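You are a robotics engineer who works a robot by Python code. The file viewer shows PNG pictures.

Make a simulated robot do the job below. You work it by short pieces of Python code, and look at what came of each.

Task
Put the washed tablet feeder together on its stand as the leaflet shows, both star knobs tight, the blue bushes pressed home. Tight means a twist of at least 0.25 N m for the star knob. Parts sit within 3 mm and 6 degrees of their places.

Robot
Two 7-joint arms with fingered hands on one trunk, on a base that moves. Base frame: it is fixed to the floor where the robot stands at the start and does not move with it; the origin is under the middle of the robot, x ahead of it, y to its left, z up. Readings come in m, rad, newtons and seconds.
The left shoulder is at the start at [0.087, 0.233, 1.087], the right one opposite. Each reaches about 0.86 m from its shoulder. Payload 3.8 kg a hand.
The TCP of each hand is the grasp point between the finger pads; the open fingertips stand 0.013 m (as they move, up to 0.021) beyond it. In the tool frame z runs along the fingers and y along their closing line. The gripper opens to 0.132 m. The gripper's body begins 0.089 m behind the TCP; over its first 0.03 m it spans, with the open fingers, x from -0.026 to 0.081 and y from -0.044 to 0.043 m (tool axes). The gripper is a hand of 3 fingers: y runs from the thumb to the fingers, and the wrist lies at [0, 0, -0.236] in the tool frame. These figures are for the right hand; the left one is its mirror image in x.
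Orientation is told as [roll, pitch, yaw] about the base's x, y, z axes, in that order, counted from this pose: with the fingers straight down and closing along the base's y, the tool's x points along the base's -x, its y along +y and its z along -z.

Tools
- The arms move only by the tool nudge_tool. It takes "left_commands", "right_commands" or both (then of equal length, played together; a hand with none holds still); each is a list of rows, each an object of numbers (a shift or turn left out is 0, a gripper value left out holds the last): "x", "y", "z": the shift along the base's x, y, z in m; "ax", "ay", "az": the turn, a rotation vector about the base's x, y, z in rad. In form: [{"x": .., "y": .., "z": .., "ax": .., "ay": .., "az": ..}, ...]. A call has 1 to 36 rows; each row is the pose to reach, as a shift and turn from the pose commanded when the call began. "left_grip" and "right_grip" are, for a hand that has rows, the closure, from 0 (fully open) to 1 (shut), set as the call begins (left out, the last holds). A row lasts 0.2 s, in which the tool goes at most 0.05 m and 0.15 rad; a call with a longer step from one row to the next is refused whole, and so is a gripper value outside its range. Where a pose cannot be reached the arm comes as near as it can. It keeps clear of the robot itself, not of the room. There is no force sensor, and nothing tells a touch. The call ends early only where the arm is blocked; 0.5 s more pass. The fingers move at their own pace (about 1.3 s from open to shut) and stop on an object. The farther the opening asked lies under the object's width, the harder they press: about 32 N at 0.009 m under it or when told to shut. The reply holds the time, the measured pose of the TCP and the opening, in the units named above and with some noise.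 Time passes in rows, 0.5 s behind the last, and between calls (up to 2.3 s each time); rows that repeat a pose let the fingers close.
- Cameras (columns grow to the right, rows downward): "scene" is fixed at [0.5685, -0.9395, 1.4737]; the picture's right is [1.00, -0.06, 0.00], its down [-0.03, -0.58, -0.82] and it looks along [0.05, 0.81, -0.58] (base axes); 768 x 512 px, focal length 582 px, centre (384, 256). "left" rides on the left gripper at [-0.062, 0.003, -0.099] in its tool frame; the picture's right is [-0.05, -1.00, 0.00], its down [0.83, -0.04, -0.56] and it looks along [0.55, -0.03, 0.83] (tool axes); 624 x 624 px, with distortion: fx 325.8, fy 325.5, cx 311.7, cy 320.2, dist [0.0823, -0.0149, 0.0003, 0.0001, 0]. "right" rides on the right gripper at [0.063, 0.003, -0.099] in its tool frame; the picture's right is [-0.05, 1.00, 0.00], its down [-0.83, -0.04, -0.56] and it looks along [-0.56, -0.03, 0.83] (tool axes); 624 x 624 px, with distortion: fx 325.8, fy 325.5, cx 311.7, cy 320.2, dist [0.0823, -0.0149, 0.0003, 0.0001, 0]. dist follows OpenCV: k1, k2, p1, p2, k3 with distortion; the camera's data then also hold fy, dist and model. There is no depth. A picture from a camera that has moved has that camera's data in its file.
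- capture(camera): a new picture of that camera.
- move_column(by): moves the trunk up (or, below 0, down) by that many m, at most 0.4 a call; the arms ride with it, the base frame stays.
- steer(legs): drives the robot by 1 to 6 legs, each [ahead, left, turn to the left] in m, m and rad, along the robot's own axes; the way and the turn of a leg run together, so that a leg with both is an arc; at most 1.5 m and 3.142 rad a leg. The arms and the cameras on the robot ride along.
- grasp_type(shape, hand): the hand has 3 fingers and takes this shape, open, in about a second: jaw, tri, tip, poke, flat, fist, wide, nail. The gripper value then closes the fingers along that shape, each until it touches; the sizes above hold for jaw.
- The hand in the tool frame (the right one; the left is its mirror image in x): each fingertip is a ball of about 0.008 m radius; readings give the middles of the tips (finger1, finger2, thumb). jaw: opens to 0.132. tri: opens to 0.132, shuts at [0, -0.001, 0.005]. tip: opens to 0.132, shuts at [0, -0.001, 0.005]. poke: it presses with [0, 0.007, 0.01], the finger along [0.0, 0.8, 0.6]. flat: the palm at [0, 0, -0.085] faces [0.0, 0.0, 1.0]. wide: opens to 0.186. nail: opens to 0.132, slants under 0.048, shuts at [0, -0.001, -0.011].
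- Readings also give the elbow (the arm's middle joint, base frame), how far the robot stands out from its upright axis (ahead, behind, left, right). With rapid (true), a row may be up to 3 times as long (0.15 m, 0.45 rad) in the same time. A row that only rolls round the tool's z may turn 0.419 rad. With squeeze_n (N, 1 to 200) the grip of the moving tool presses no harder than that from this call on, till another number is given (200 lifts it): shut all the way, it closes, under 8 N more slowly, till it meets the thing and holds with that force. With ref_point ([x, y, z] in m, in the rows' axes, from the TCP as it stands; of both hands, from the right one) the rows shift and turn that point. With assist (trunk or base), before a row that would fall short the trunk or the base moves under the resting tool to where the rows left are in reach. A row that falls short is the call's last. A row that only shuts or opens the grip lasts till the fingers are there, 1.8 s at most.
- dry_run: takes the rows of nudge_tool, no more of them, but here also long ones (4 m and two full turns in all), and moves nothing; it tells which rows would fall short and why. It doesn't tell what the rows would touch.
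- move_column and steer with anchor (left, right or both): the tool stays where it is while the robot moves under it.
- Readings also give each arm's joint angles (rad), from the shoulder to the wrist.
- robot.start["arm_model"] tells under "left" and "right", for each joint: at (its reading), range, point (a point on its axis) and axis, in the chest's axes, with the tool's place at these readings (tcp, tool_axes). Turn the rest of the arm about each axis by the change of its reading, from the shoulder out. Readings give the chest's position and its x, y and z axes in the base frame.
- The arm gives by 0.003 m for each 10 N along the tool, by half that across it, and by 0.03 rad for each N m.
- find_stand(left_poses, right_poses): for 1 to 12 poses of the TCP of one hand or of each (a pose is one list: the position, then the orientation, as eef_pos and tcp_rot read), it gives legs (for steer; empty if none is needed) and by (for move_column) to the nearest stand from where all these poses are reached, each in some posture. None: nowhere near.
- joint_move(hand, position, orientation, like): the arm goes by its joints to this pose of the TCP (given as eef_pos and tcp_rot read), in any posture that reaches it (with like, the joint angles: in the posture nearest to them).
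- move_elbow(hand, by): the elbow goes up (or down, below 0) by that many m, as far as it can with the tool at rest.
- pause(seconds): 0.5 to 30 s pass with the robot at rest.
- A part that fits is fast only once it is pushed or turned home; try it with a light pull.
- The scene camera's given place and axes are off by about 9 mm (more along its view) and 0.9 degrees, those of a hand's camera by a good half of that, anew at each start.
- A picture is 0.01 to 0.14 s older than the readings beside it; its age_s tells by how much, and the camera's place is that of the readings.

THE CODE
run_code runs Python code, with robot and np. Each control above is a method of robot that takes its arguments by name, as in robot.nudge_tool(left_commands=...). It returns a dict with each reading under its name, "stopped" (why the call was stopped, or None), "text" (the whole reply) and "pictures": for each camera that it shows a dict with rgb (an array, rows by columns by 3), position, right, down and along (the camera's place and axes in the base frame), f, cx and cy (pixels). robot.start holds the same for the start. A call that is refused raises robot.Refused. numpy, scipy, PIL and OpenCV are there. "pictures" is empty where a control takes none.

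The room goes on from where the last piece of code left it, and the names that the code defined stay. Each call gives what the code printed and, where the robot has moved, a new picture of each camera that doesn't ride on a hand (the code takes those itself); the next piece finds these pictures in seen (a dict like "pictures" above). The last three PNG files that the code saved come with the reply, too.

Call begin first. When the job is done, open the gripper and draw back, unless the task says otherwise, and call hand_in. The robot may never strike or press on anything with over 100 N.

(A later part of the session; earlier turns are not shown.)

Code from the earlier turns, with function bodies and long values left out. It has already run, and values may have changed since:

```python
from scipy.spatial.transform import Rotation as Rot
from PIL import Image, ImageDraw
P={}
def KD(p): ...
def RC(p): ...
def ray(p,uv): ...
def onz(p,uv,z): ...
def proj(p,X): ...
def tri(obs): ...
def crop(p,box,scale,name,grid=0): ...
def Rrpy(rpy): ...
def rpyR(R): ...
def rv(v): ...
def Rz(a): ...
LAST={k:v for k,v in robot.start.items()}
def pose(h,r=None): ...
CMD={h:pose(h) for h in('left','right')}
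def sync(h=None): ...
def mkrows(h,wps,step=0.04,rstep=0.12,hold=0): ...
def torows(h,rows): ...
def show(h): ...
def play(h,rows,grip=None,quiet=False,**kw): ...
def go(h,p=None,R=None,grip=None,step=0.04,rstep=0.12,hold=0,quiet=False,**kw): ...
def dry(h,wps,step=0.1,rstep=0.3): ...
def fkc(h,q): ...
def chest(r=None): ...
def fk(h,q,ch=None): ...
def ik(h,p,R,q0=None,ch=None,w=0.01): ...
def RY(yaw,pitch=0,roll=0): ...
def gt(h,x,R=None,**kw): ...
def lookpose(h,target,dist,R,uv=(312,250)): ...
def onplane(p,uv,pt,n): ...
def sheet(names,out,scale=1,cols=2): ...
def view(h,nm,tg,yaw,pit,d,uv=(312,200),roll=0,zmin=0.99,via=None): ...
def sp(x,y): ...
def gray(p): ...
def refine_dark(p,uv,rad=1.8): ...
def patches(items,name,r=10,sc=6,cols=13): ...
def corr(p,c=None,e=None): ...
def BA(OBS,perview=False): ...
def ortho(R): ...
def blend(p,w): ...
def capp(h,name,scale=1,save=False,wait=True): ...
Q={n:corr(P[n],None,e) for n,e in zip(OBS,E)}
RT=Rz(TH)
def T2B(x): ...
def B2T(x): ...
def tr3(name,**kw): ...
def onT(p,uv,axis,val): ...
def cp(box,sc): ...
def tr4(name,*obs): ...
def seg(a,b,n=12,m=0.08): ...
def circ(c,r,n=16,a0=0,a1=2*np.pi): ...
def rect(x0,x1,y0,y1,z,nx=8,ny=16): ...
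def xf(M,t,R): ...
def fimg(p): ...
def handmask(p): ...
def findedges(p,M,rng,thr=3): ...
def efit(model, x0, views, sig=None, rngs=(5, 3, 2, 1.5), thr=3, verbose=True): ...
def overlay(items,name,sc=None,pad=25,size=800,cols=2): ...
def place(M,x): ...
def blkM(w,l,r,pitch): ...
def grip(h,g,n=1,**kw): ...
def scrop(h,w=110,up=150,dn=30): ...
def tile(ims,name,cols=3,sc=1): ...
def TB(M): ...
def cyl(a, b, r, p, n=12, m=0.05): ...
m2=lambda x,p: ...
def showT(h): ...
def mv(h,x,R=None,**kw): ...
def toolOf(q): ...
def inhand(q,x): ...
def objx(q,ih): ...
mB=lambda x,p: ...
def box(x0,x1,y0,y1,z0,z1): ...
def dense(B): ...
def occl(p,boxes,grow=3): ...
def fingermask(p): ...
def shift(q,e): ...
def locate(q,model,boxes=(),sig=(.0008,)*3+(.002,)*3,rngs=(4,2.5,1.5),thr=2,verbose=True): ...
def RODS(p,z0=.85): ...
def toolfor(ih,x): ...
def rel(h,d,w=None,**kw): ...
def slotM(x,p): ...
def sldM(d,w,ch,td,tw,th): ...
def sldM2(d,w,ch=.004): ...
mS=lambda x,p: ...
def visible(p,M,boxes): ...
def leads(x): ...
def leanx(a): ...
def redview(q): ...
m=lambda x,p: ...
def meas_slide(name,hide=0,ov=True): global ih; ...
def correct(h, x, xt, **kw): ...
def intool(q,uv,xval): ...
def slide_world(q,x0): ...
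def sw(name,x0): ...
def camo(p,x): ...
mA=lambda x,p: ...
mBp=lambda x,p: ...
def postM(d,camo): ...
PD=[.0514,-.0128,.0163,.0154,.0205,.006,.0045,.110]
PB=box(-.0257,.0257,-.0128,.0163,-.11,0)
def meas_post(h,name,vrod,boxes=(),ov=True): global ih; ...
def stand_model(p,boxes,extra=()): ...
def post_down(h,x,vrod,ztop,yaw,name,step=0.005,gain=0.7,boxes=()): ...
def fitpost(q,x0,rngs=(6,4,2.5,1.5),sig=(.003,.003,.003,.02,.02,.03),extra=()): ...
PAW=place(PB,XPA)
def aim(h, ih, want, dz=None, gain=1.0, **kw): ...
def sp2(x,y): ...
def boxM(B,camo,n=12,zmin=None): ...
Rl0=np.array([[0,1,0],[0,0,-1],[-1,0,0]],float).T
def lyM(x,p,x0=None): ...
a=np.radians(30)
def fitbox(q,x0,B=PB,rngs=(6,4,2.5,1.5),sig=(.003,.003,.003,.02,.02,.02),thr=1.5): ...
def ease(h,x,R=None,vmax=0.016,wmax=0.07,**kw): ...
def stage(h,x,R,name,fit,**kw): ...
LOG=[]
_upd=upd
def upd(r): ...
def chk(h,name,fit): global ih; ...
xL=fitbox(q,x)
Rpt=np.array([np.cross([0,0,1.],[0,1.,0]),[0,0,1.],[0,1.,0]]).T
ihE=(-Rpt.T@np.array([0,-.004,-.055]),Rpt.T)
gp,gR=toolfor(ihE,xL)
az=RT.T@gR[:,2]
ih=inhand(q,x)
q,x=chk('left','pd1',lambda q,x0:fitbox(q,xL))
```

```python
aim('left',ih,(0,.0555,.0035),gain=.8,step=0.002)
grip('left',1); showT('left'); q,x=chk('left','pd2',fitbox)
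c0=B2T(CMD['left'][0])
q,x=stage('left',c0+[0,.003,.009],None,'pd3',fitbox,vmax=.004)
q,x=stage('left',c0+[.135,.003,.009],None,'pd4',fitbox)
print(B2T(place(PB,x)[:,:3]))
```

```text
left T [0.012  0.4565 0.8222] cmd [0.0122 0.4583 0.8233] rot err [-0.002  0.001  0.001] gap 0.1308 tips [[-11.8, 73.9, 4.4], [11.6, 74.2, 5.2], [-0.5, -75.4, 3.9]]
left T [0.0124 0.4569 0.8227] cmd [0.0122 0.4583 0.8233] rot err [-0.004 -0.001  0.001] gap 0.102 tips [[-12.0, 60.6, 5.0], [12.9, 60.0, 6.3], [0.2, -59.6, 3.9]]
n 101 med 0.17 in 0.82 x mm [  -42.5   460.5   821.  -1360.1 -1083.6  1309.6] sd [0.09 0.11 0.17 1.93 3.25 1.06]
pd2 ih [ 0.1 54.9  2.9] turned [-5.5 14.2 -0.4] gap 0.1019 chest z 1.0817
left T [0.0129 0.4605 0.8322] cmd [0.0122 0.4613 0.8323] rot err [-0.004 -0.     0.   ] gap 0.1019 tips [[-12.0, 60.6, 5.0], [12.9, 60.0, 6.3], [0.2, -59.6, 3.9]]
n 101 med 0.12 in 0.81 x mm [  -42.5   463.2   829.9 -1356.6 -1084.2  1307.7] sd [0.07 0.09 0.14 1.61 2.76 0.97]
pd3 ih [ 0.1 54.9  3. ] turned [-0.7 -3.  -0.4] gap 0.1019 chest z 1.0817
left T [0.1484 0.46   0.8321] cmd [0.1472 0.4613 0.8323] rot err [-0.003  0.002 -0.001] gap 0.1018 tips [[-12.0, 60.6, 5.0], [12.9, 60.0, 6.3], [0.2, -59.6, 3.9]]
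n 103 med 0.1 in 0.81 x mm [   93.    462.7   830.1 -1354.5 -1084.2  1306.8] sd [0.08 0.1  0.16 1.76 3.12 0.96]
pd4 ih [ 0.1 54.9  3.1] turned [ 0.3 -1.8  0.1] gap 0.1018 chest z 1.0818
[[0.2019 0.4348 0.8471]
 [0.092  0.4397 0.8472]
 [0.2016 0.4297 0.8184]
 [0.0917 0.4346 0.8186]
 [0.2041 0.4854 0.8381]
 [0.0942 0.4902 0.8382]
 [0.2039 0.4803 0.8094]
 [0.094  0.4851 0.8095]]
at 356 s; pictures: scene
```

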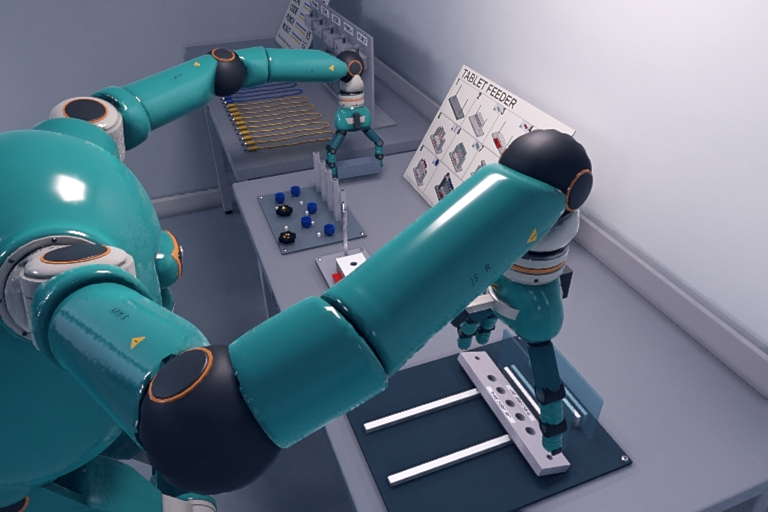

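```python
def xfrom(cen,R): return np.r_[np.array(cen)-R@np.array([0,.00175,-.055]),Rot.from_matrix(R).as_rotvec()]
tp,tR=toolfor(ih,xfrom((.15,.26,.8003+.0146+.009),Rl0)); q,x=stage('left',tp,tR,'pd5',fitbox)
Rl1=Rz(-np.pi/2)@Rl0; print(Rl1)
tp,tR=toolfor(ih,xfrom((.15,.18,.8003+.0146+.008),Rl1)); q,x=stage('left',tp,tR,'pd6',fitbox,wmax=0.1)
c0=B2T(CMD['left'][0])
play('left',[(T2B(c0+[0,0,.022]),CMD['left'][1]),(T2B(c0+[0,0,.022]),CMD['left'][1]),(T2B(c0+[0,0,.01]),CMD['left'][1]),(T2B(c0),CMD['left'][1])],quiet=True); q,x=chk('left','pd7',fitbox)
play('left',[(T2B(c0+[0,.04,.0]),CMD['left'][1]),(T2B(c0+[0,.08,.0]),CMD['left'][1]),(T2B(c0+[0,.04,0]),CMD['left'][1]),(T2B(c0),CMD['left'][1])],quiet=True); q,x=chk('left','pd8',fitbox)
```

```text
left T [0.1506 0.2594 0.8287] cmd [0.1499 0.2602 0.8281] rot err [-0.007 -0.001 -0.004] gap 0.1018 tips [[-12.0, 60.6, 5.0], [12.9, 60.0, 6.3], [0.2, -59.6, 3.9]]
n 93 med 0.32 in 0.67 x mm [   95.5   259.4   825.5 -1219.6 -1208.6  1212.7] sd [0.08 0.09 0.18 2.07 3.3  1.64]
pd5 ih [ 0.2 55.   3.5] turned [ 5.2  4.6 -1.5] gap 0.1018 chest z 1.0813
[[ 1.  0. -0.]
 [ 0.  0.  1.]
 [ 0. -1.  0.]]
left T [0.1509 0.1805 0.8275] cmd [0.1502 0.18   0.8272] rot err [0.    0.004 0.004] gap 0.1018 tips [[-12.0, 60.6, 5.0], [12.9, 60.0, 6.3], [0.2, -59.6, 3.9]]
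n 88 med 0.4 in 0.64 x mm [  152.2   233.7   827.  -1526.5    -2.5   -28.3] sd [0.12 0.11 0.24 4.09 1.68 2.49]
pd6 ih [-1.2 54.1  1.2] turned [-42.4 -23.3  19.8] gap 0.1018 chest z 1.0815
Traceback (most recent call last):
  File "code81", line 5, in <module>
    tp,tR=toolfor(ih,xfrom((.15,.18,.8003+.0146+.008),Rl1)); q,x=stage('left',tp,tR,'pd6',fitbox,wmax=0.1)
                                                                 ~~~~~^^^^^^^^^^^^^^^^^^^^^^^^^^^^^^^^^^^^
  File "code74", line 11, in stage
    if np.linalg.norm(ih[0]-z0)>.0015: raise Exception('slipped')
                                       ^^^^^^^^^^^^^^^^^^^^^^^^^^
Exception: slipped
at 367 s; pictures: scene
```

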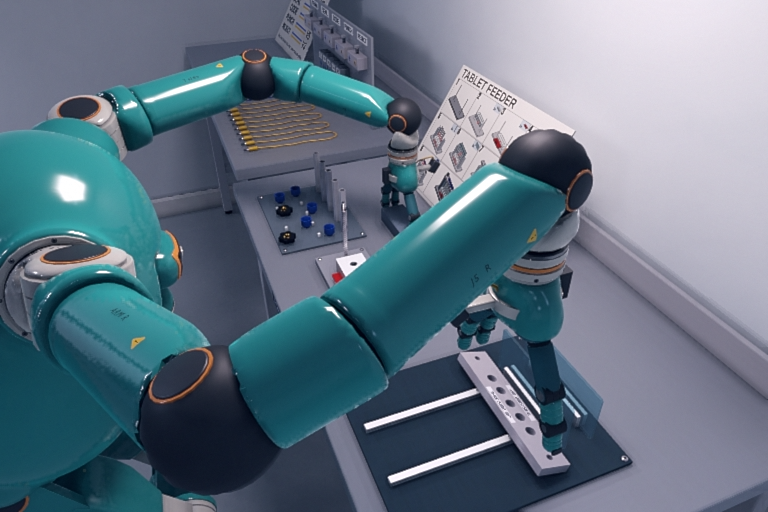

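```python
ims=[Image.fromarray(P[n]['rgb']).crop((40,180,600,460)) for n in('pd4','pd5','pd6')]
tile(ims,'a',1,2)
ihE2=inhand(corr(P['pd4']),np.array([93.,462.7,830.1,-1354.5,-1084.2,1306.8])/1e3)
q=corr(P['pd6']); x=fitbox(q,objx(q,ihE2),rngs=(2,1.5),thr=1); print(inhand(q,x)[0])
overlay([(q,fitbox.M)],'b',size=1100)
```

```text
n 98 med 0.34 in 0.69 x mm [  150.9   234.5   825.1 -1563.     -1.3    -0.4] sd [0.1  0.08 0.16 2.64 1.54 2.13]
[0.     0.0548 0.003 ]
at 367 s; pictures: a.png, b.png
```

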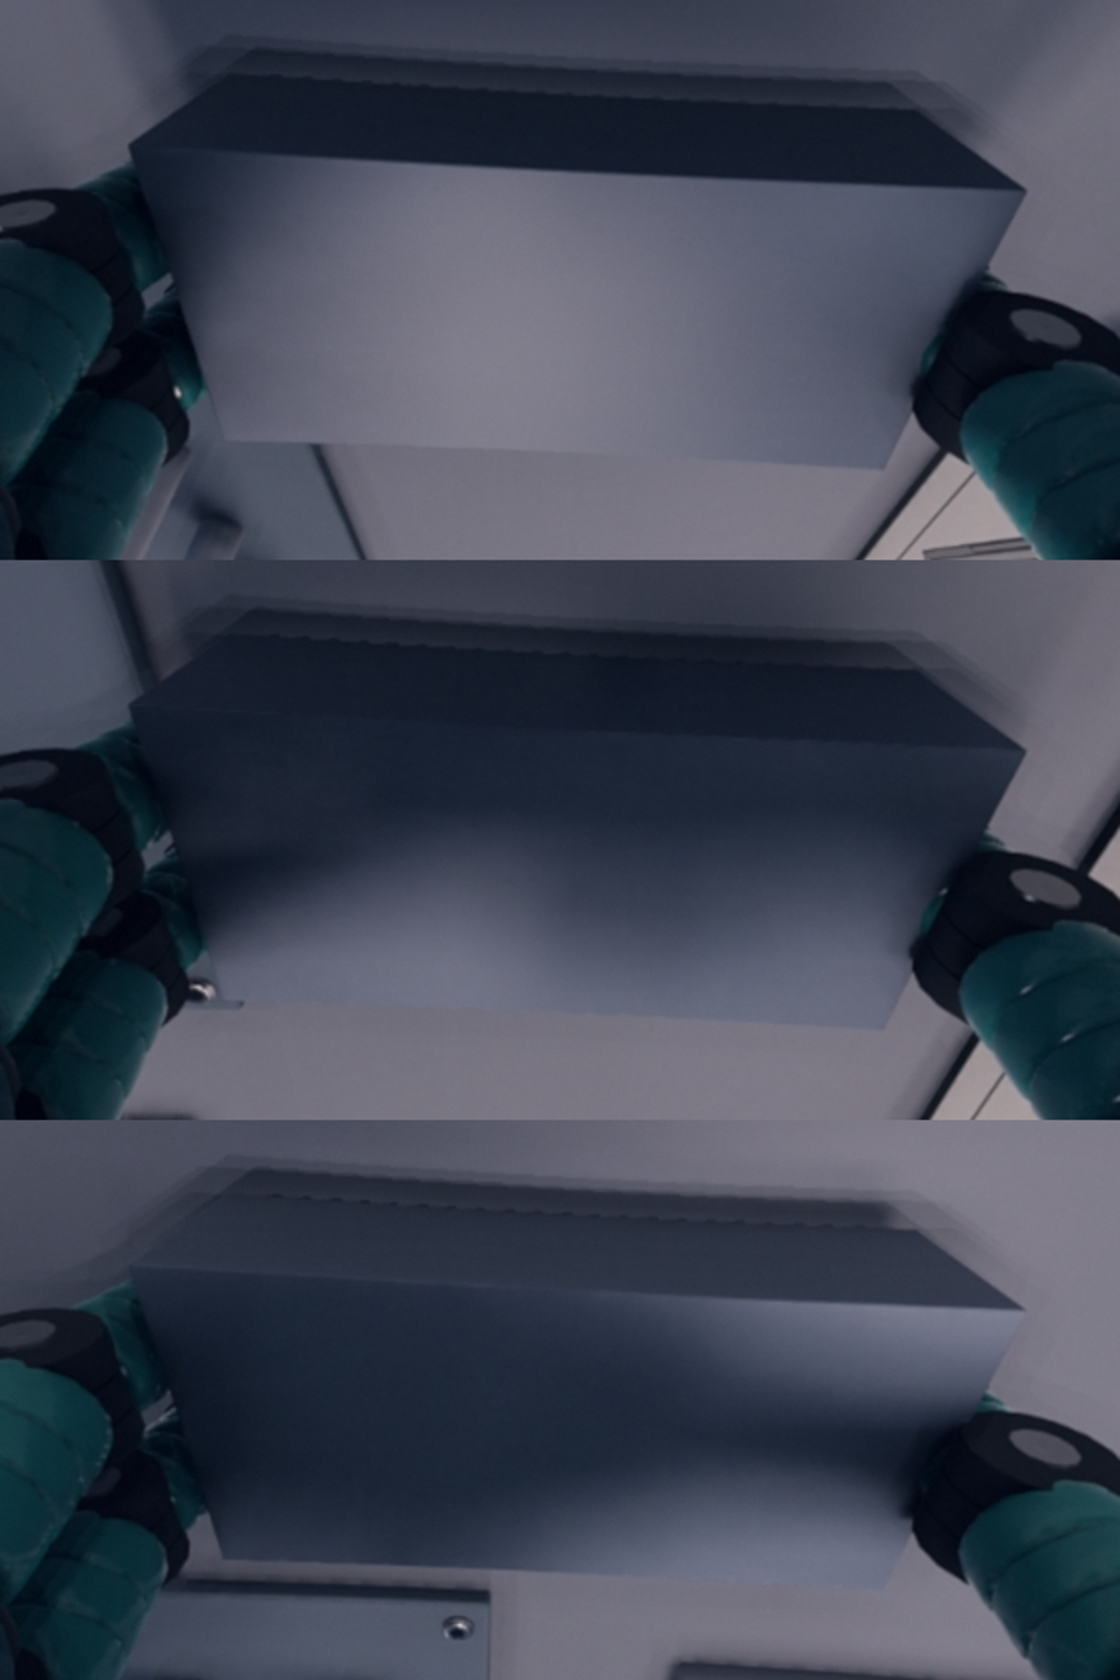

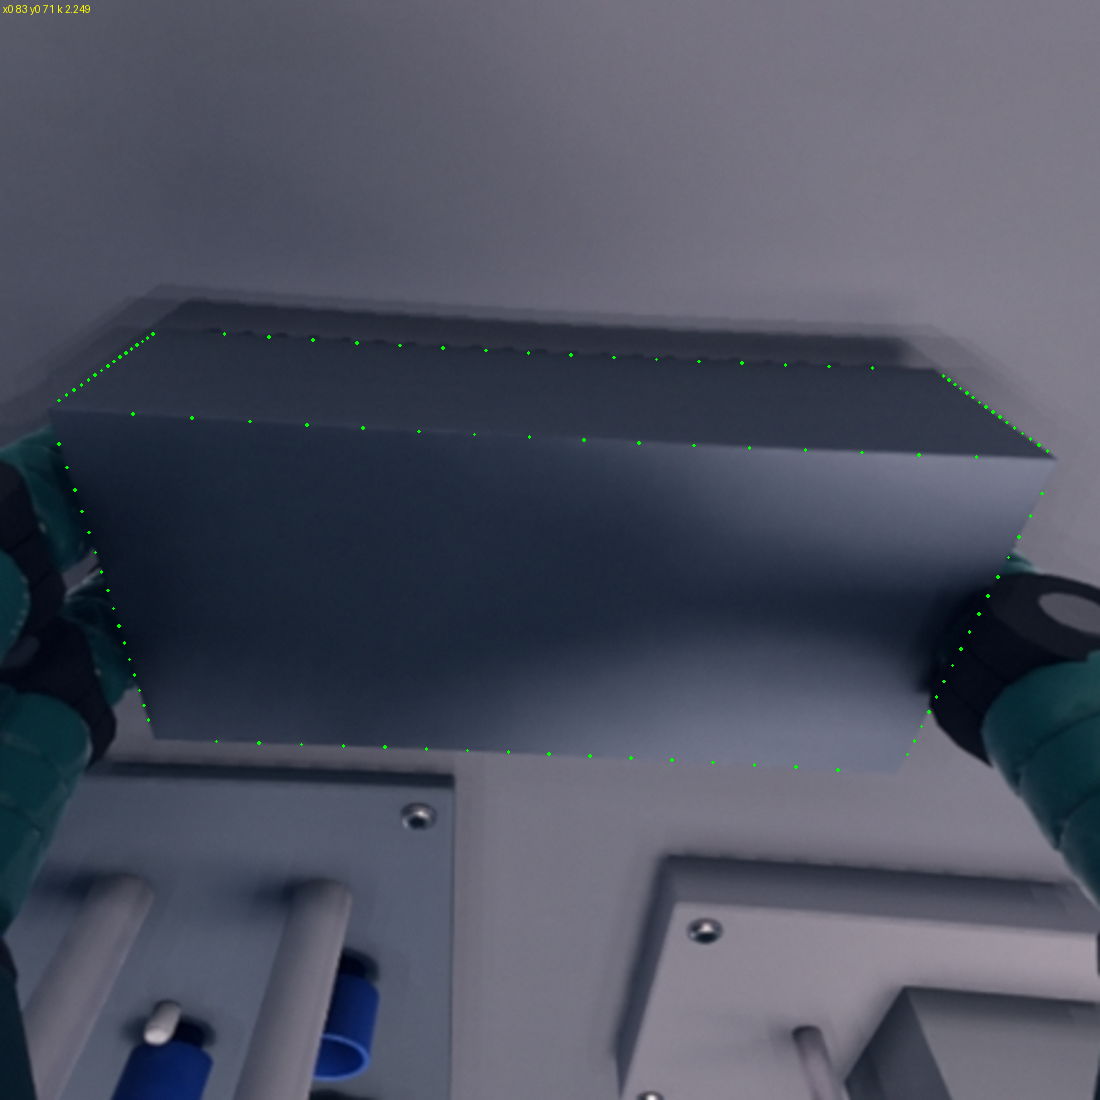

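```python
ih=inhand(q,x); fb=lambda q,x0:fitbox(q,x0,rngs=(3,2,1.5),thr=1)
c0=B2T(CMD['left'][0]); Rc=CMD['left'][1]
play('left',[(T2B(c0+[0,0,.02]),Rc),(T2B(c0+[0,0,.02]),Rc),(T2B(c0+[0,0,.01]),Rc),(T2B(c0),Rc)],quiet=True); q,x=chk('left','pd7',fb)
play('left',[(T2B(c0+[0,.04,.0]),Rc),(T2B(c0+[0,.08,.0]),Rc),(T2B(c0+[0,.04,0]),Rc),(T2B(c0),Rc)],quiet=True); q,x=chk('left','pd8',fb)
tp,tR=toolfor(ih,xfrom((.15,.18,.8003+.0146-.0005),Rl1)); ease('left',tp,tR,vmax=.003); q,x=chk('left','pd9',fb)
grip('left',0.03); rel('left',(0,0,.08),step=.02)
q=corr(capp('left','pe0')); xL=fitbox(q,x,rngs=(4,2,1.5),thr=1); print(B2T(place(PB,xL)[:,:3]))
```

```text
n 98 med 0.4 in 0.67 x mm [  151.7   234.3   825.  -1562.2    -0.1    -1.8] sd [0.12 0.09 0.18 3.12 1.54 2.34]
pd7 ih [-0.  54.8  2.9] turned [-1.7 -1.1  1.1] gap 0.1018 chest z 1.0815
n 98 med 0.32 in 0.64 x mm [  148.1   234.5   822.7 -1561.7    -0.9    -1.1] sd [0.1  0.08 0.16 2.65 1.49 2.06]
pd8 ih [-0.1 54.8  2.9] turned [-0.3  0.1 -0.1] gap 0.1018 chest z 1.082
left T [0.1497 0.1791 0.8196] cmd [0.1502 0.1802 0.8186] rot err [0.001 0.003 0.002] gap 0.1018 tips [[-12.0, 60.6, 5.0], [12.9, 60.0, 6.3], [0.2, -59.6, 3.9]]
n 99 med 0.37 in 0.7 x mm [  149.5   234.7   817.1 -1566.3    -2.4    -1.4] sd [0.11 0.09 0.16 2.77 2.18 2.11]
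pd9 ih [-0.1 54.8  2.8] turned [-0.8 -5.3 -0.5] gap 0.1018 chest z 1.082
left T [0.1517 0.1799 0.8994] cmd [0.1502 0.1802 0.8986] rot err [ 0.     0.003 -0.   ] gap 0.1277 tips [[-12.5, 72.3, 4.4], [11.8, 72.3, 5.7], [0.0, -73.7, 3.8]]
n 109 med 0.22 in 0.81 x mm [  150.6   234.8   818.  -1546.8   -11.5   -12.4] sd [0.12 0.09 0.49 7.45 2.16 2.43]
[[0.1246 0.1246 0.8278]
 [0.1247 0.2345 0.8304]
 [0.1251 0.1253 0.7987]
 [0.1251 0.2352 0.8013]
 [0.176  0.1245 0.8286]
 [0.1761 0.2345 0.8312]
 [0.1765 0.1252 0.7995]
 [0.1765 0.2352 0.8021]]
at 375 s; pictures: scene
```

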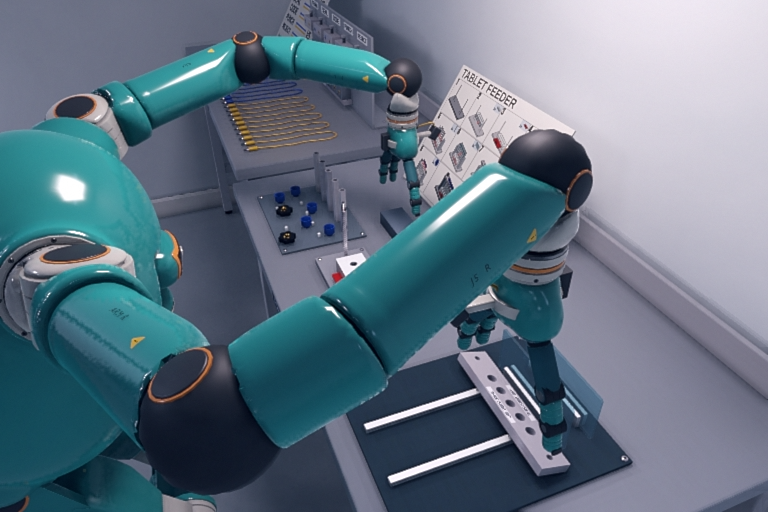

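```python
R2=np.array([[-1,0,0],[0,0,-1],[0,-1,0]],float).T
def pivx(phi,lift=0):
    R=rv([-phi,0,0])@R2; return np.r_[np.array([.150,.2348,.8006+lift])-R@np.array([0,.0163,-.11]),Rot.from_matrix(R).as_rotvec()]
zt=np.array([0,np.cos(a),-np.sin(a)]); yt=np.array([1.,0,0]); Rpt=np.array([np.cross(yt,zt),yt,zt]).T
ihP=(-Rpt.T@(np.array([0,-.0003,-.042])-zt*.005),Rpt.T)
gp,gR=toolfor(ihP,pivx(0)); az=RT.T@gR[:,2]; print(gp,np.degrees(rpyR(RT.T@gR)))
w=[(T2B((.15,.17,.93)),RY(60)),(T2B(gp-az*.07),gR),(T2B(gp),gR)]+[(lambda t:(T2B(t[0]),t[1]))(toolfor(ihP,pivx(f))) for f in np.linspace(.3,np.pi/2,5)]
t=dry('left',w,step=.1,rstep=.3); print(t)
if t.startswith('every'):
    play('left',mkrows('left',w[:2]),grip=.48); mv('left',gp-az*.03,step=.015)
    q=corr(capp('left','pf0')); x=fitbox(q,pivx(0),thr=1); ih=inhand(q,x); print(ih[0],ihP[0])
    aim('left',ih,ihP[0],step=.006)
    q,x=chk('left','pf1',lambda q,x0:fitbox(q,pivx(0),thr=1))
    overlay([(q,fitbox.M)],'a',size=1000,pad=110)
```

```text
[0.15   0.1643 0.8215] [  0. -30.  90.]
every row is in reach
left fingertips at the last pose, as now bent (base frame): [[0.581, 0.169, 0.859], [0.584, 0.158, 0.879], [0.722, 0.208, 0.869]]
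left t 378.9 p [0.6884 0.0683 0.8827] rpy [-0.001 -0.52   1.876] err mm [ 1.6 -0.1  0.5] rot [-0.003 -0.002  0.001] gap 0.0688 q [2.229, 0.407, -1.881, 0.831, -1.389, 1.693, 0.796]
left T [0.1516 0.1492 0.8504] cmd [0.15   0.1493 0.8475] rot err [-0.004 -0.001  0.001] gap 0.0688 tips [[-12.2, 41.3, 4.7], [12.5, 42.4, 4.4], [-0.4, -42.7, 4.9]]
n 64 med 0.09 in 0.94 x mm [  150.3   124.    815.9    -6.4  2234.4 -2204.4] sd [0.07 0.06 0.35 4.98 5.58 5.8 ]
[0.0375 0.0005 0.0162] [ 0.0365  0.     -0.0157]
left T [0.1511 0.1615 0.8189] cmd [0.1495 0.1644 0.8193] rot err [-0.005  0.001 -0.002] gap 0.0688 tips [[-12.2, 41.3, 4.7], [12.5, 42.4, 4.4], [-0.4, -42.7, 4.9]]
n 64 med 0.16 in 0.86 x mm [  149.3   124.3   814.7    -2.1  2224.8 -2213.6] sd [0.09 0.11 0.39 3.93 6.96 7.14]
pf1 ih [ 35.9   0.8 -15.3] turned [5.6 9.3 0.4] gap 0.0687 chest z 1.0822
at 383 s; pictures: scene, a.png
```

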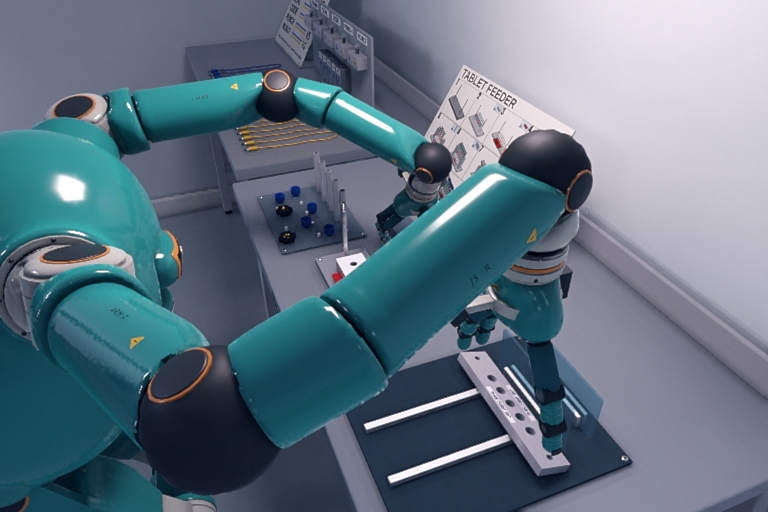

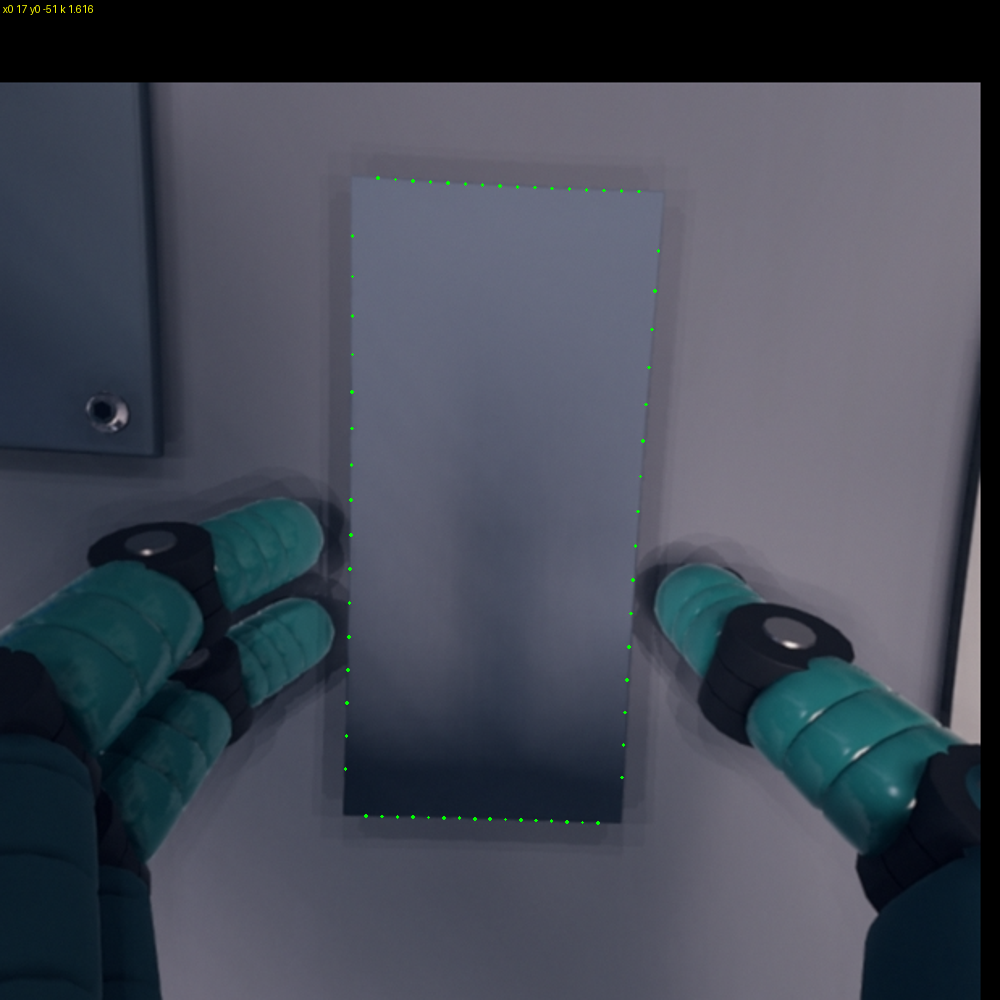

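```python
rel('left',(0,0,.001)); grip('left',1); showT('left')
q,x=chk('left','pf2',lambda q,x0:fitbox(q,x0,thr=1,rngs=(4,2,1.5)))
xr0=pivx(0); xr0[:2]=x[:2]; ihT=inhand(q,xr0); ih0=ih; print(ihT[0])
def arc(f0,f1,n):
    rows=[]
    for i in range(1,n+1):
        f=f0+(f1-f0)*(1-np.cos(np.pi*i/n))/2; tp,tR=toolfor(ihT,pivx(f,.001*min(1,f/.2))); rows.append((T2B(tp),tR))
    play('left',rows)
for f0,f1 in((0,.5),(.5,1.05),(1.05,np.pi/2)):
    arc(f0,f1,10); q,x=chk('left','pf3',lambda q,x0:fitbox(q,x0,thr=1,rngs=(4,2,1.5)))
    if np.linalg.norm(ih[0]-ih0[0])>.002 or abs(LAST['left_finger_gap']-.0462)>.001: print('changed'); break
overlay([(q,fitbox.M)],'a',size=1000,pad=110)
```

```text
left T [0.151  0.1615 0.8188] cmd [0.1495 0.1644 0.8203] rot err [-0.003  0.001 -0.003] gap 0.0687 tips [[-12.2, 41.3, 4.7], [12.5, 42.4, 4.4], [-0.4, -42.7, 4.9]]
left T [0.1509 0.1618 0.8186] cmd [0.1495 0.1644 0.8203] rot err [-0.003  0.001 -0.003] gap 0.0469 tips [[-12.2, 32.0, 4.8], [12.2, 32.1, 5.0], [0.2, -30.2, 2.4]]
n 56 med 0.13 in 0.89 x mm [  148.7   123.9   815.1     8.7  2227.  -2213.9] sd [0.09 0.09 0.3  3.78 5.55 5.63]
pf2 ih [ 36.2   1.4 -15.8] turned [ 4.5 -0.6  2.7] gap 0.0469 chest z 1.0821
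[ 0.0354  0.0014 -0.0174]
left t 387.8 p [0.6731 0.1198 0.8513] rpy [ 0.004 -0.021  1.872] err mm [ 0.6  0.8 -0.7] rot [-0.001  0.003 -0.   ] gap 0.0469 q [2.101, 0.857, -1.702, 1.169, -1.272, 1.367, 0.7]
n 61 med 0.29 in 0.79 x mm [  150.8   145.9   866.1   -10.   1636.3 -2687.3] sd [0.09 0.23 0.24 3.96 7.28 5.27]
pf3 ih [ 36.4   1.1 -15.5] turned [ -9.3 -16.4   0.9] gap 0.0469 chest z 1.0821
left t 390.7 p [0.6633 0.1524 0.8722] rpy [0.001 0.529 1.871] err mm [ 1.   0.8 -0.1] rot [-0.     0.001 -0.002] gap 0.0468 q [1.868, 1.119, -1.433, 1.145, -0.92, 1.253, 0.309]
n 61 med 0.34 in 0.57 x mm [ 150.2  194.7  904.3   -3.8 -786.3 3026.7] sd [0.07 0.26 0.07 2.87 6.49 4.1 ]
pf3 ih [ 35.4   1.4 -16.8] turned [-2.9 34.1  9.8] gap 0.0468 chest z 1.0821
left t 393.6 p [0.6512 0.1869 0.8719] rpy [-0.001  1.048  1.872] err mm [ 0.1 -0.6 -0.4] rot [0.001 0.001 0.   ] gap 0.0468 q [1.578, 1.091, -1.176, 0.812, -0.508, 1.435, -0.12]
n 62 med 0.18 in 0.84 x mm [ 150.2  250.6  910.5   -6.1   14.9 3152.6] sd [0.06 0.24 0.08 1.82 5.92 3.  ]
pf3 ih [ 35.2   1.2 -16.4] turned [ 19.    0.6 -12.6] gap 0.0468 chest z 1.0821
at 394 s; pictures: scene, a.png
```

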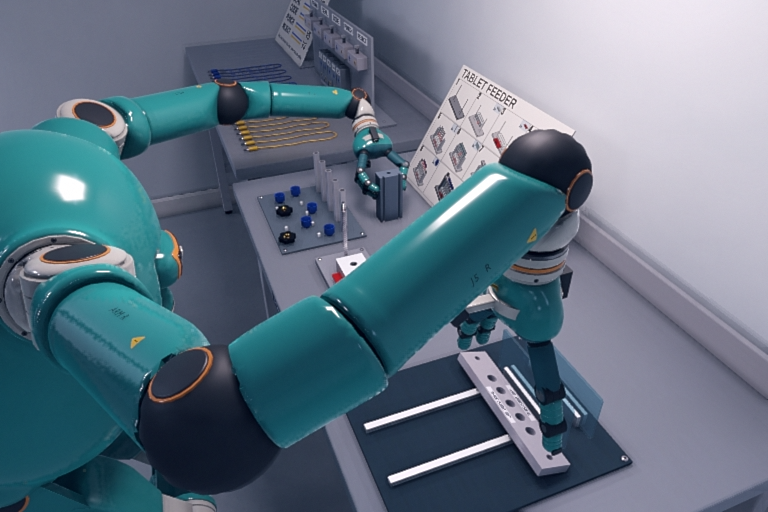

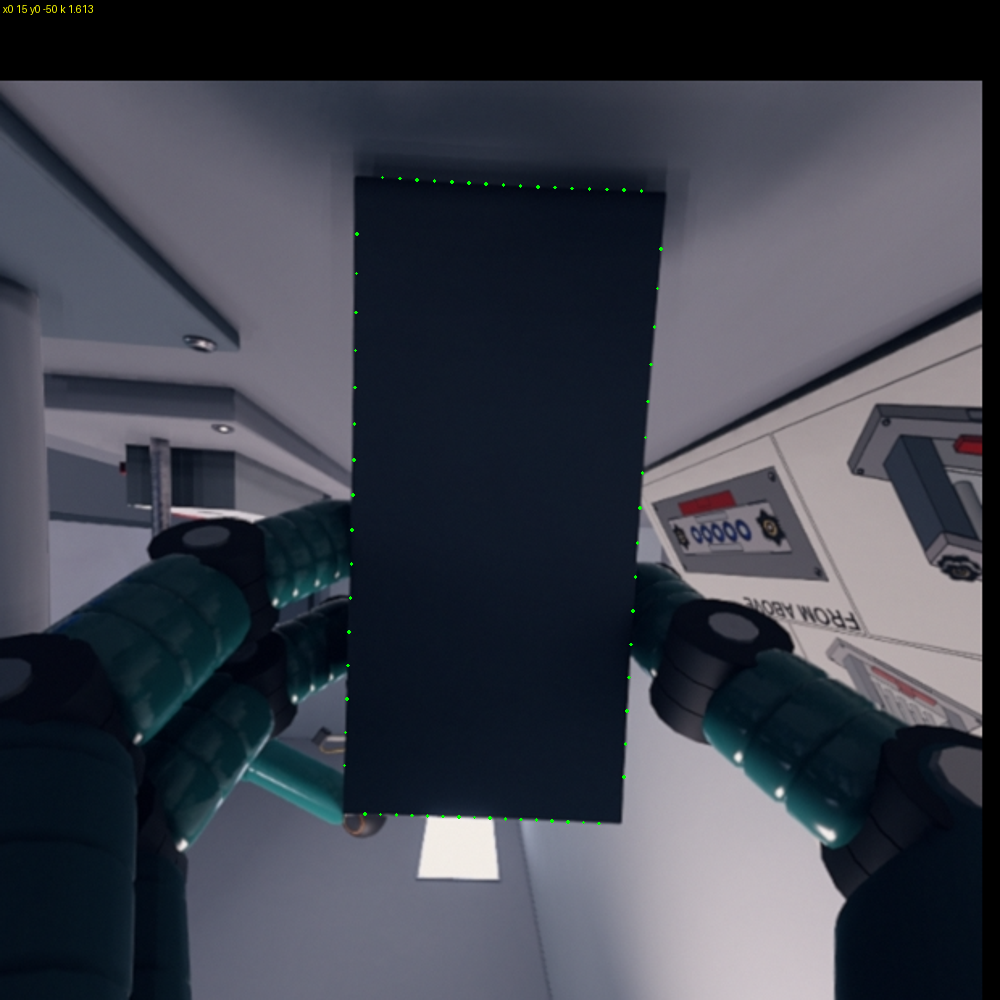

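```python
rel('left',(0,0,-.001)); grip('left',0.4); showT('left')
az=RT.T@CMD['left'][1][:,2]; rel('left',-az*.05+[0,0,.005],step=.015); rel('left',(0,0,.10),step=.03)
xB=np.array([.1502,.2506,.910,0,0,np.pi])
w=[(T2B((.15,.27,1.0)),RY(90)),(T2B((.15,.25,0.99)),RY(0)),(T2B((.15,.2488,0.96)),RY(-90))]
t=dry('left',w+[(T2B((.15,.2488,0.875)),RY(-90))],step=.1,rstep=.3); print(t)
if t.startswith('every'):
    play('left',mkrows('left',w)); mv('left',(.15,.2488,.93),step=.015)
    q=corr(capp('left','pg0')); x=fitpost(q,xB); xB=x; ih=inhand(q,x); print(ih[0])
    aim('left',ih,(.0018,0.0003,-.035),step=0.01)
    q,x=chk('left','pg1',lambda q,x0:fitpost(q,xB))
    overlay([(q,fitpost.M)],'a',size=1000,pad=110)
```

```text
left T [0.1522 0.2552 0.8723] cmd [0.1514 0.2536 0.8713] rot err [0.003 0.001 0.002] gap 0.0468 tips [[-12.2, 32.0, 4.8], [12.2, 32.1, 5.0], [0.2, -30.2, 2.4]]
left T [0.152  0.255  0.8724] cmd [0.1514 0.2536 0.8713] rot err [0.003 0.001 0.002] gap 0.0765 tips [[-11.9, 46.9, 4.6], [11.9, 47.5, 5.2], [0.6, -48.0, 3.4]]
left T [0.1491 0.2961 0.9013] cmd [0.1515 0.297  0.9012] rot err [0.003 0.001 0.002] gap 0.0765 tips [[-11.9, 46.9, 4.6], [11.9, 47.5, 5.2], [0.6, -48.0, 3.4]]
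left T [0.1535 0.2965 0.999 ] cmd [0.1515 0.297  1.0012] rot err [0.004 0.001 0.003] gap 0.0765 tips [[-11.9, 46.9, 4.6], [11.9, 47.5, 5.2], [0.6, -48.0, 3.4]]
every row is in reach
left fingertips at the last pose, as now bent (base frame): [[0.7, 0.185, 0.87], [0.693, 0.208, 0.871], [0.606, 0.168, 0.871]]
left t 406.4 p [0.6519 0.1824 0.9615] rpy [ 0.     0.002 -1.269] err mm [ 0.8 -0.1  1.5] rot [ 0.002  0.001 -0.002] gap 0.0765 q [2.084, 1.012, -1.386, 1.14, -1.382, 1.669, -2.559]
left T [0.1497 0.2479 0.9317] cmd [0.15   0.2488 0.93  ] rot err [ 0.002  0.001 -0.001] gap 0.0765 tips [[-11.9, 46.9, 4.6], [11.9, 47.5, 5.2], [0.6, -48.0, 3.4]]
n 94 med 0.1 in 0.9 x mm [ 150.3  251.3  910.1   -4.4    1.2 3145.5] sd [0.04 0.08 0.16 1.65 1.45 2.29]
[0.0027 0.0004 0.0208]
left T [0.1514 0.2495 0.8746] cmd [0.1501 0.2497 0.8742] rot err [ 0.002 -0.    -0.001] gap 0.0765 tips [[-11.9, 46.9, 4.6], [11.9, 47.5, 5.2], [0.6, -48.0, 3.4]]
n 104 med 0.16 in 0.94 x mm [ 151.1  251.8  909.9   -3.2   -2.5 3145.8] sd [0.03 0.06 0.05 1.18 1.08 1.81]
pg1 ih [  2.5   0.4 -35.4] turned [ 1.1  2.1 -0.6] gap 0.0765 chest z 1.0855
at 410 s; pictures: scene, a.png
```

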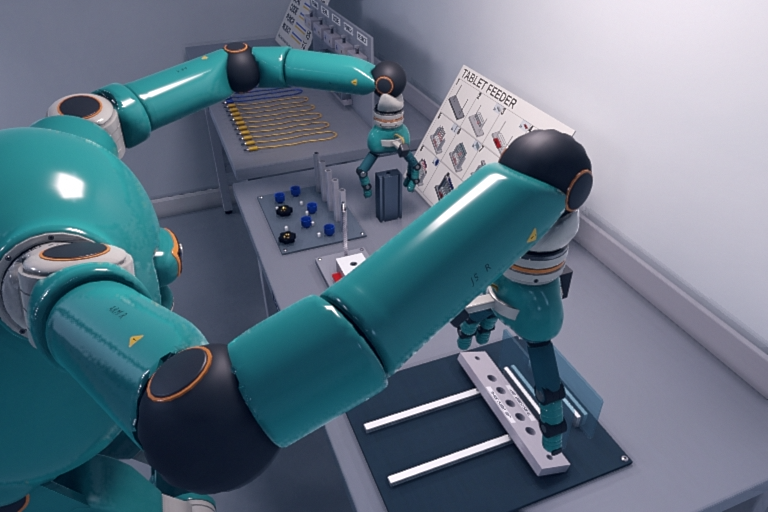

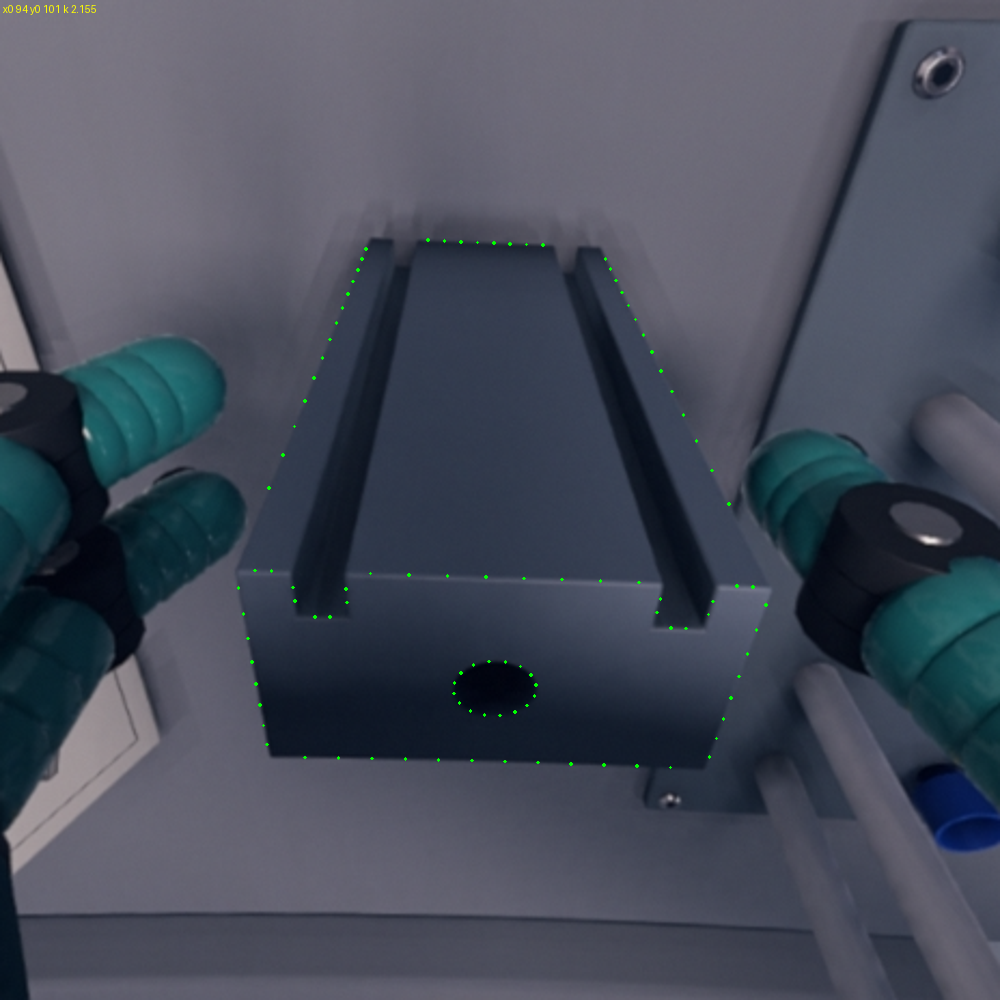

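```python
aim('left',ih,(.0018,0.0005,-.035),step=0.01)
grip('left',1); showT('left'); q,x=chk('left','pg2',fitpost)
for i in range(7):
    z0=ih[0].copy(); rel('left',(0,0,.015),step=.005); q,x=chk('left','pg3',fitpost)
    if np.linalg.norm(ih[0]-z0)>.002: print('slip'); break
```

```text
left T [0.1509 0.2498 0.8752] cmd [0.15   0.2504 0.8746] rot err [ 0.002 -0.    -0.001] gap 0.0765 tips [[-11.9, 46.9, 4.6], [11.9, 47.5, 5.2], [0.6, -48.0, 3.4]]
left T [0.1508 0.2498 0.8747] cmd [0.15   0.2504 0.8746] rot err [ 0.002 -0.    -0.001] gap 0.048 tips [[-12.3, 31.6, 4.7], [11.7, 30.9, 3.2], [0.3, -31.5, 3.6]]
n 95 med 0.16 in 0.97 x mm [  150.9   251.    910.4    -9.      2.2 -3138.7] sd [0.03 0.06 0.06 1.25 1.08 1.89]
pg2 ih [  1.5   0.8 -36. ] turned [6.7 0.1 1.3] gap 0.0478 chest z 1.0855
left T [0.1507 0.2508 0.8892] cmd [0.15   0.2504 0.8896] rot err [ 0.002 -0.    -0.001] gap 0.0478 tips [[-12.3, 31.6, 4.7], [12.2, 31.0, 4.5], [0.3, -31.5, 3.6]]
n 97 med 0.16 in 0.89 x mm [  150.9   251.8   925.5    -9.7     0.1 -3138.7] sd [0.03 0.06 0.05 1.29 1.13 1.83]
pg3 ih [  1.5   0.9 -36. ] turned [ 0.7 -1.6  0.4] gap 0.0478 chest z 1.0855
left T [0.1508 0.2508 0.9046] cmd [0.15   0.2504 0.9046] rot err [ 0.     0.    -0.001] gap 0.0478 tips [[-12.3, 31.6, 4.7], [12.2, 31.0, 4.5], [0.3, -31.5, 3.6]]
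n 98 med 0.14 in 0.93 x mm [  151.1   252.    941.     -9.8     0.1 -3137.8] sd [0.03 0.05 0.05 1.2  1.1  1.78]
pg3 ih [  1.5   0.9 -36. ] turned [ 0.4  0.2 -0.4] gap 0.0478 chest z 1.0855
left T [0.151  0.2498 0.9207] cmd [0.15   0.2504 0.9196] rot err [ 0.002 -0.    -0.001] gap 0.0478 tips [[-12.3, 31.6, 4.7], [12.2, 31.0, 4.5], [0.3, -31.5, 3.6]]
n 98 med 0.15 in 0.97 x mm [  151.2   251.5   956.1   -10.3    -0.2 -3139.3] sd [0.03 0.06 0.05 1.21 1.12 1.88]
pg3 ih [  1.5   0.9 -35.9] turned [ 0.2 -0.3  0.4] gap 0.0478 chest z 1.0855
left T [0.1522 0.2503 0.9357] cmd [0.15   0.2504 0.9346] rot err [ 0.     0.    -0.001] gap 0.0478 tips [[-12.3, 31.6, 4.7], [12.2, 31.0, 4.5], [0.3, -31.5, 3.6]]
n 97 med 0.14 in 0.98 x mm [  152.3   251.8   970.8   -10.7     0.7 -3138.2] sd [0.03 0.06 0.05 1.19 1.08 1.85]
pg3 ih [  1.5   0.9 -35.9] turned [ 0.1  0.3 -0.2] gap 0.0478 chest z 1.0855
left T [0.151  0.25   0.9499] cmd [0.15   0.2504 0.9496] rot err [ 0.     0.    -0.001] gap 0.0478 tips [[-12.3, 31.6, 4.7], [12.2, 31.0, 4.5], [0.3, -31.5, 3.6]]
n 97 med 0.13 in 0.98 x mm [  151.4   251.1   985.1   -10.6    -1.3 -3138.3] sd [0.03 0.06 0.05 1.14 1.08 1.86]
pg3 ih [  1.5   0.9 -35.9] turned [ 0.1  0.  -0. ] gap 0.0478 chest z 1.0855
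left T [0.1533 0.2498 0.9658] cmd [0.15   0.2504 0.9646] rot err [ 0.     0.    -0.001] gap 0.0478 tips [[-12.3, 31.6, 4.7], [12.2, 31.0, 4.5], [0.3, -31.5, 3.6]]
n 98 med 0.15 in 0.96 x mm [  152.2   251.3  1000.6   -10.5    -0.  -3137.7] sd [0.03 0.06 0.06 1.2  1.1  1.85]
pg3 ih [  1.5   0.9 -35.9] turned [ 0.   0.1 -0.7] gap 0.0478 chest z 1.0855
left T [0.1516 0.2512 0.979 ] cmd [0.15   0.2504 0.9796] rot err [ 0.     0.    -0.001] gap 0.0478 tips [[-12.3, 31.6, 4.7], [12.2, 31.0, 4.5], [0.3, -31.5, 3.6]]
n 97 med 0.14 in 0.92 x mm [  151.1   251.7  1015.1   -11.1     1.2 -3138. ] sd [0.03 0.05 0.05 1.21 1.03 1.72]
pg3 ih [  1.4   0.9 -36. ] turned [0.2 0.2 0.4] gap 0.0478 chest z 1.0839
at 424 s; pictures: scene
```

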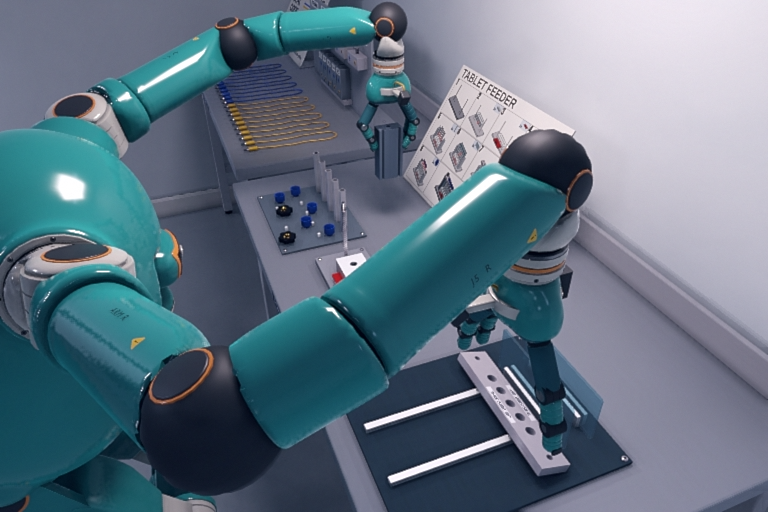

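```python
q,x=stage('left',(.13,.11,1.04),None,'pg4',fitpost,vmax=.012)
tp,tR=toolfor(ih,np.array([0,.097,.951+.11+.015,0,0,np.pi]))
q,x=stage('left',tp,tR,'pg5',fitpost,vmax=.012)
def meas_post(h,name,vrod,boxes=(),ov=True):
    global ih
    q=corr(capp(h,name)); x=fitpost(q,objx(q,ih)); ih=inhand(q,x)
    q=locate(q,lambda p:stand_model(p,[place(PB,x)]+list(boxes))); x=objx(q,ih); Q[name]=q
    b=x[:3]+rv(x[3:])@np.array([0,0,-.11]); w=Rot.from_matrix(rv(x[3:])@Rz(np.pi if vrod>0 else 0).T).as_rotvec()
    print('ih',ih[0],'top',np.round((x[:3]-[0,vrod,0])*1000,1),'rot',np.round(w*1000,1),'bottom',np.round((b-[0,vrod,0])*1000,1))
    if ov: overlay([(q,np.vstack([place(postM(PD,camo(q,x)),x),locate.M]))],'a',size=1100)
    return x
x=meas_post('left','pg6',.097,[PAW])
x=post_down('left',x,.097,1.0645,np.pi,'pg7',step=.002,gain=.9,boxes=[PAW])
```

```text
left T [0.1314 0.1098 1.0404] cmd [0.13 0.11 1.04] rot err [ 0.002 -0.    -0.001] gap 0.0477 tips [[-11.9, 31.3, 4.7], [11.3, 30.8, 4.0], [0.3, -31.5, 3.6]]
n 98 med 0.14 in 0.92 x mm [  131.2   111.1  1076.     -9.9     1.8 -3138.8] sd [0.03 0.06 0.05 1.13 1.09 1.71]
pg4 ih [  1.4   0.8 -35.9] turned [-1.   1.1  0.5] gap 0.0477 chest z 1.0839
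left T [-0.0007  0.0958  1.04  ] cmd [-0.0005  0.0956  1.0401] rot err [0.002 0.004 0.   ] gap 0.0477 tips [[-11.9, 31.3, 4.7], [11.3, 30.8, 4.0], [0.3, -31.5, 3.6]]
n 97 med 0.17 in 0.96 x mm [    0.     96.6  1075.8    -4.1     3.3 -3137.6] sd [0.03 0.06 0.05 1.15 1.24 1.85]
pg5 ih [  1.4   0.8 -35.8] turned [ 0.8  1.  -2.5] gap 0.0477 chest z 1.0823
n 97 med 0.16 in 0.95 x mm [    0.     96.5  1075.8    -4.      3.4 -3137.8] sd [0.03 0.06 0.05 1.15 1.21 1.79]
loc n 128 med 0.13 e [ 0.2 -0.4  0.1 -0.3  0.1  0.5] sd [0.42 0.52 0.32 1.8  1.41 1.26]
ih [ 0.0014  0.0008 -0.0358] top [   0.2   -0.9 1075.8] rot [1.9 2.6 4.3] bottom [ -0.1  -0.7 965.8]
left T [0.0003 0.0952 1.0272] cmd [-0.0006  0.0963  1.0288] rot err [-0.002 -0.002  0.005] gap 0.0477 tips [[-11.9, 31.3, 4.7], [11.3, 30.8, 4.0], [0.3, -31.5, 3.6]]
n 96 med 0.16 in 0.97 x mm [   -0.2    97.5  1063.7     5.8    -0.3 -3139.3] sd [0.03 0.06 0.05 1.13 1.27 1.89]
loc n 122 med 0.11 e [ 0.2 -0.1  0.  -0.  -1.9  1.6] sd [0.52 0.45 0.32 1.65 1.83 1.4 ]
ih [ 0.0014  0.0008 -0.0358] top [   0.1    0.4 1063.7] rot [-0.2 -5.6  3.9] bottom [  0.7   0.3 953.7]
at 436 s; pictures: scene, a.png
```

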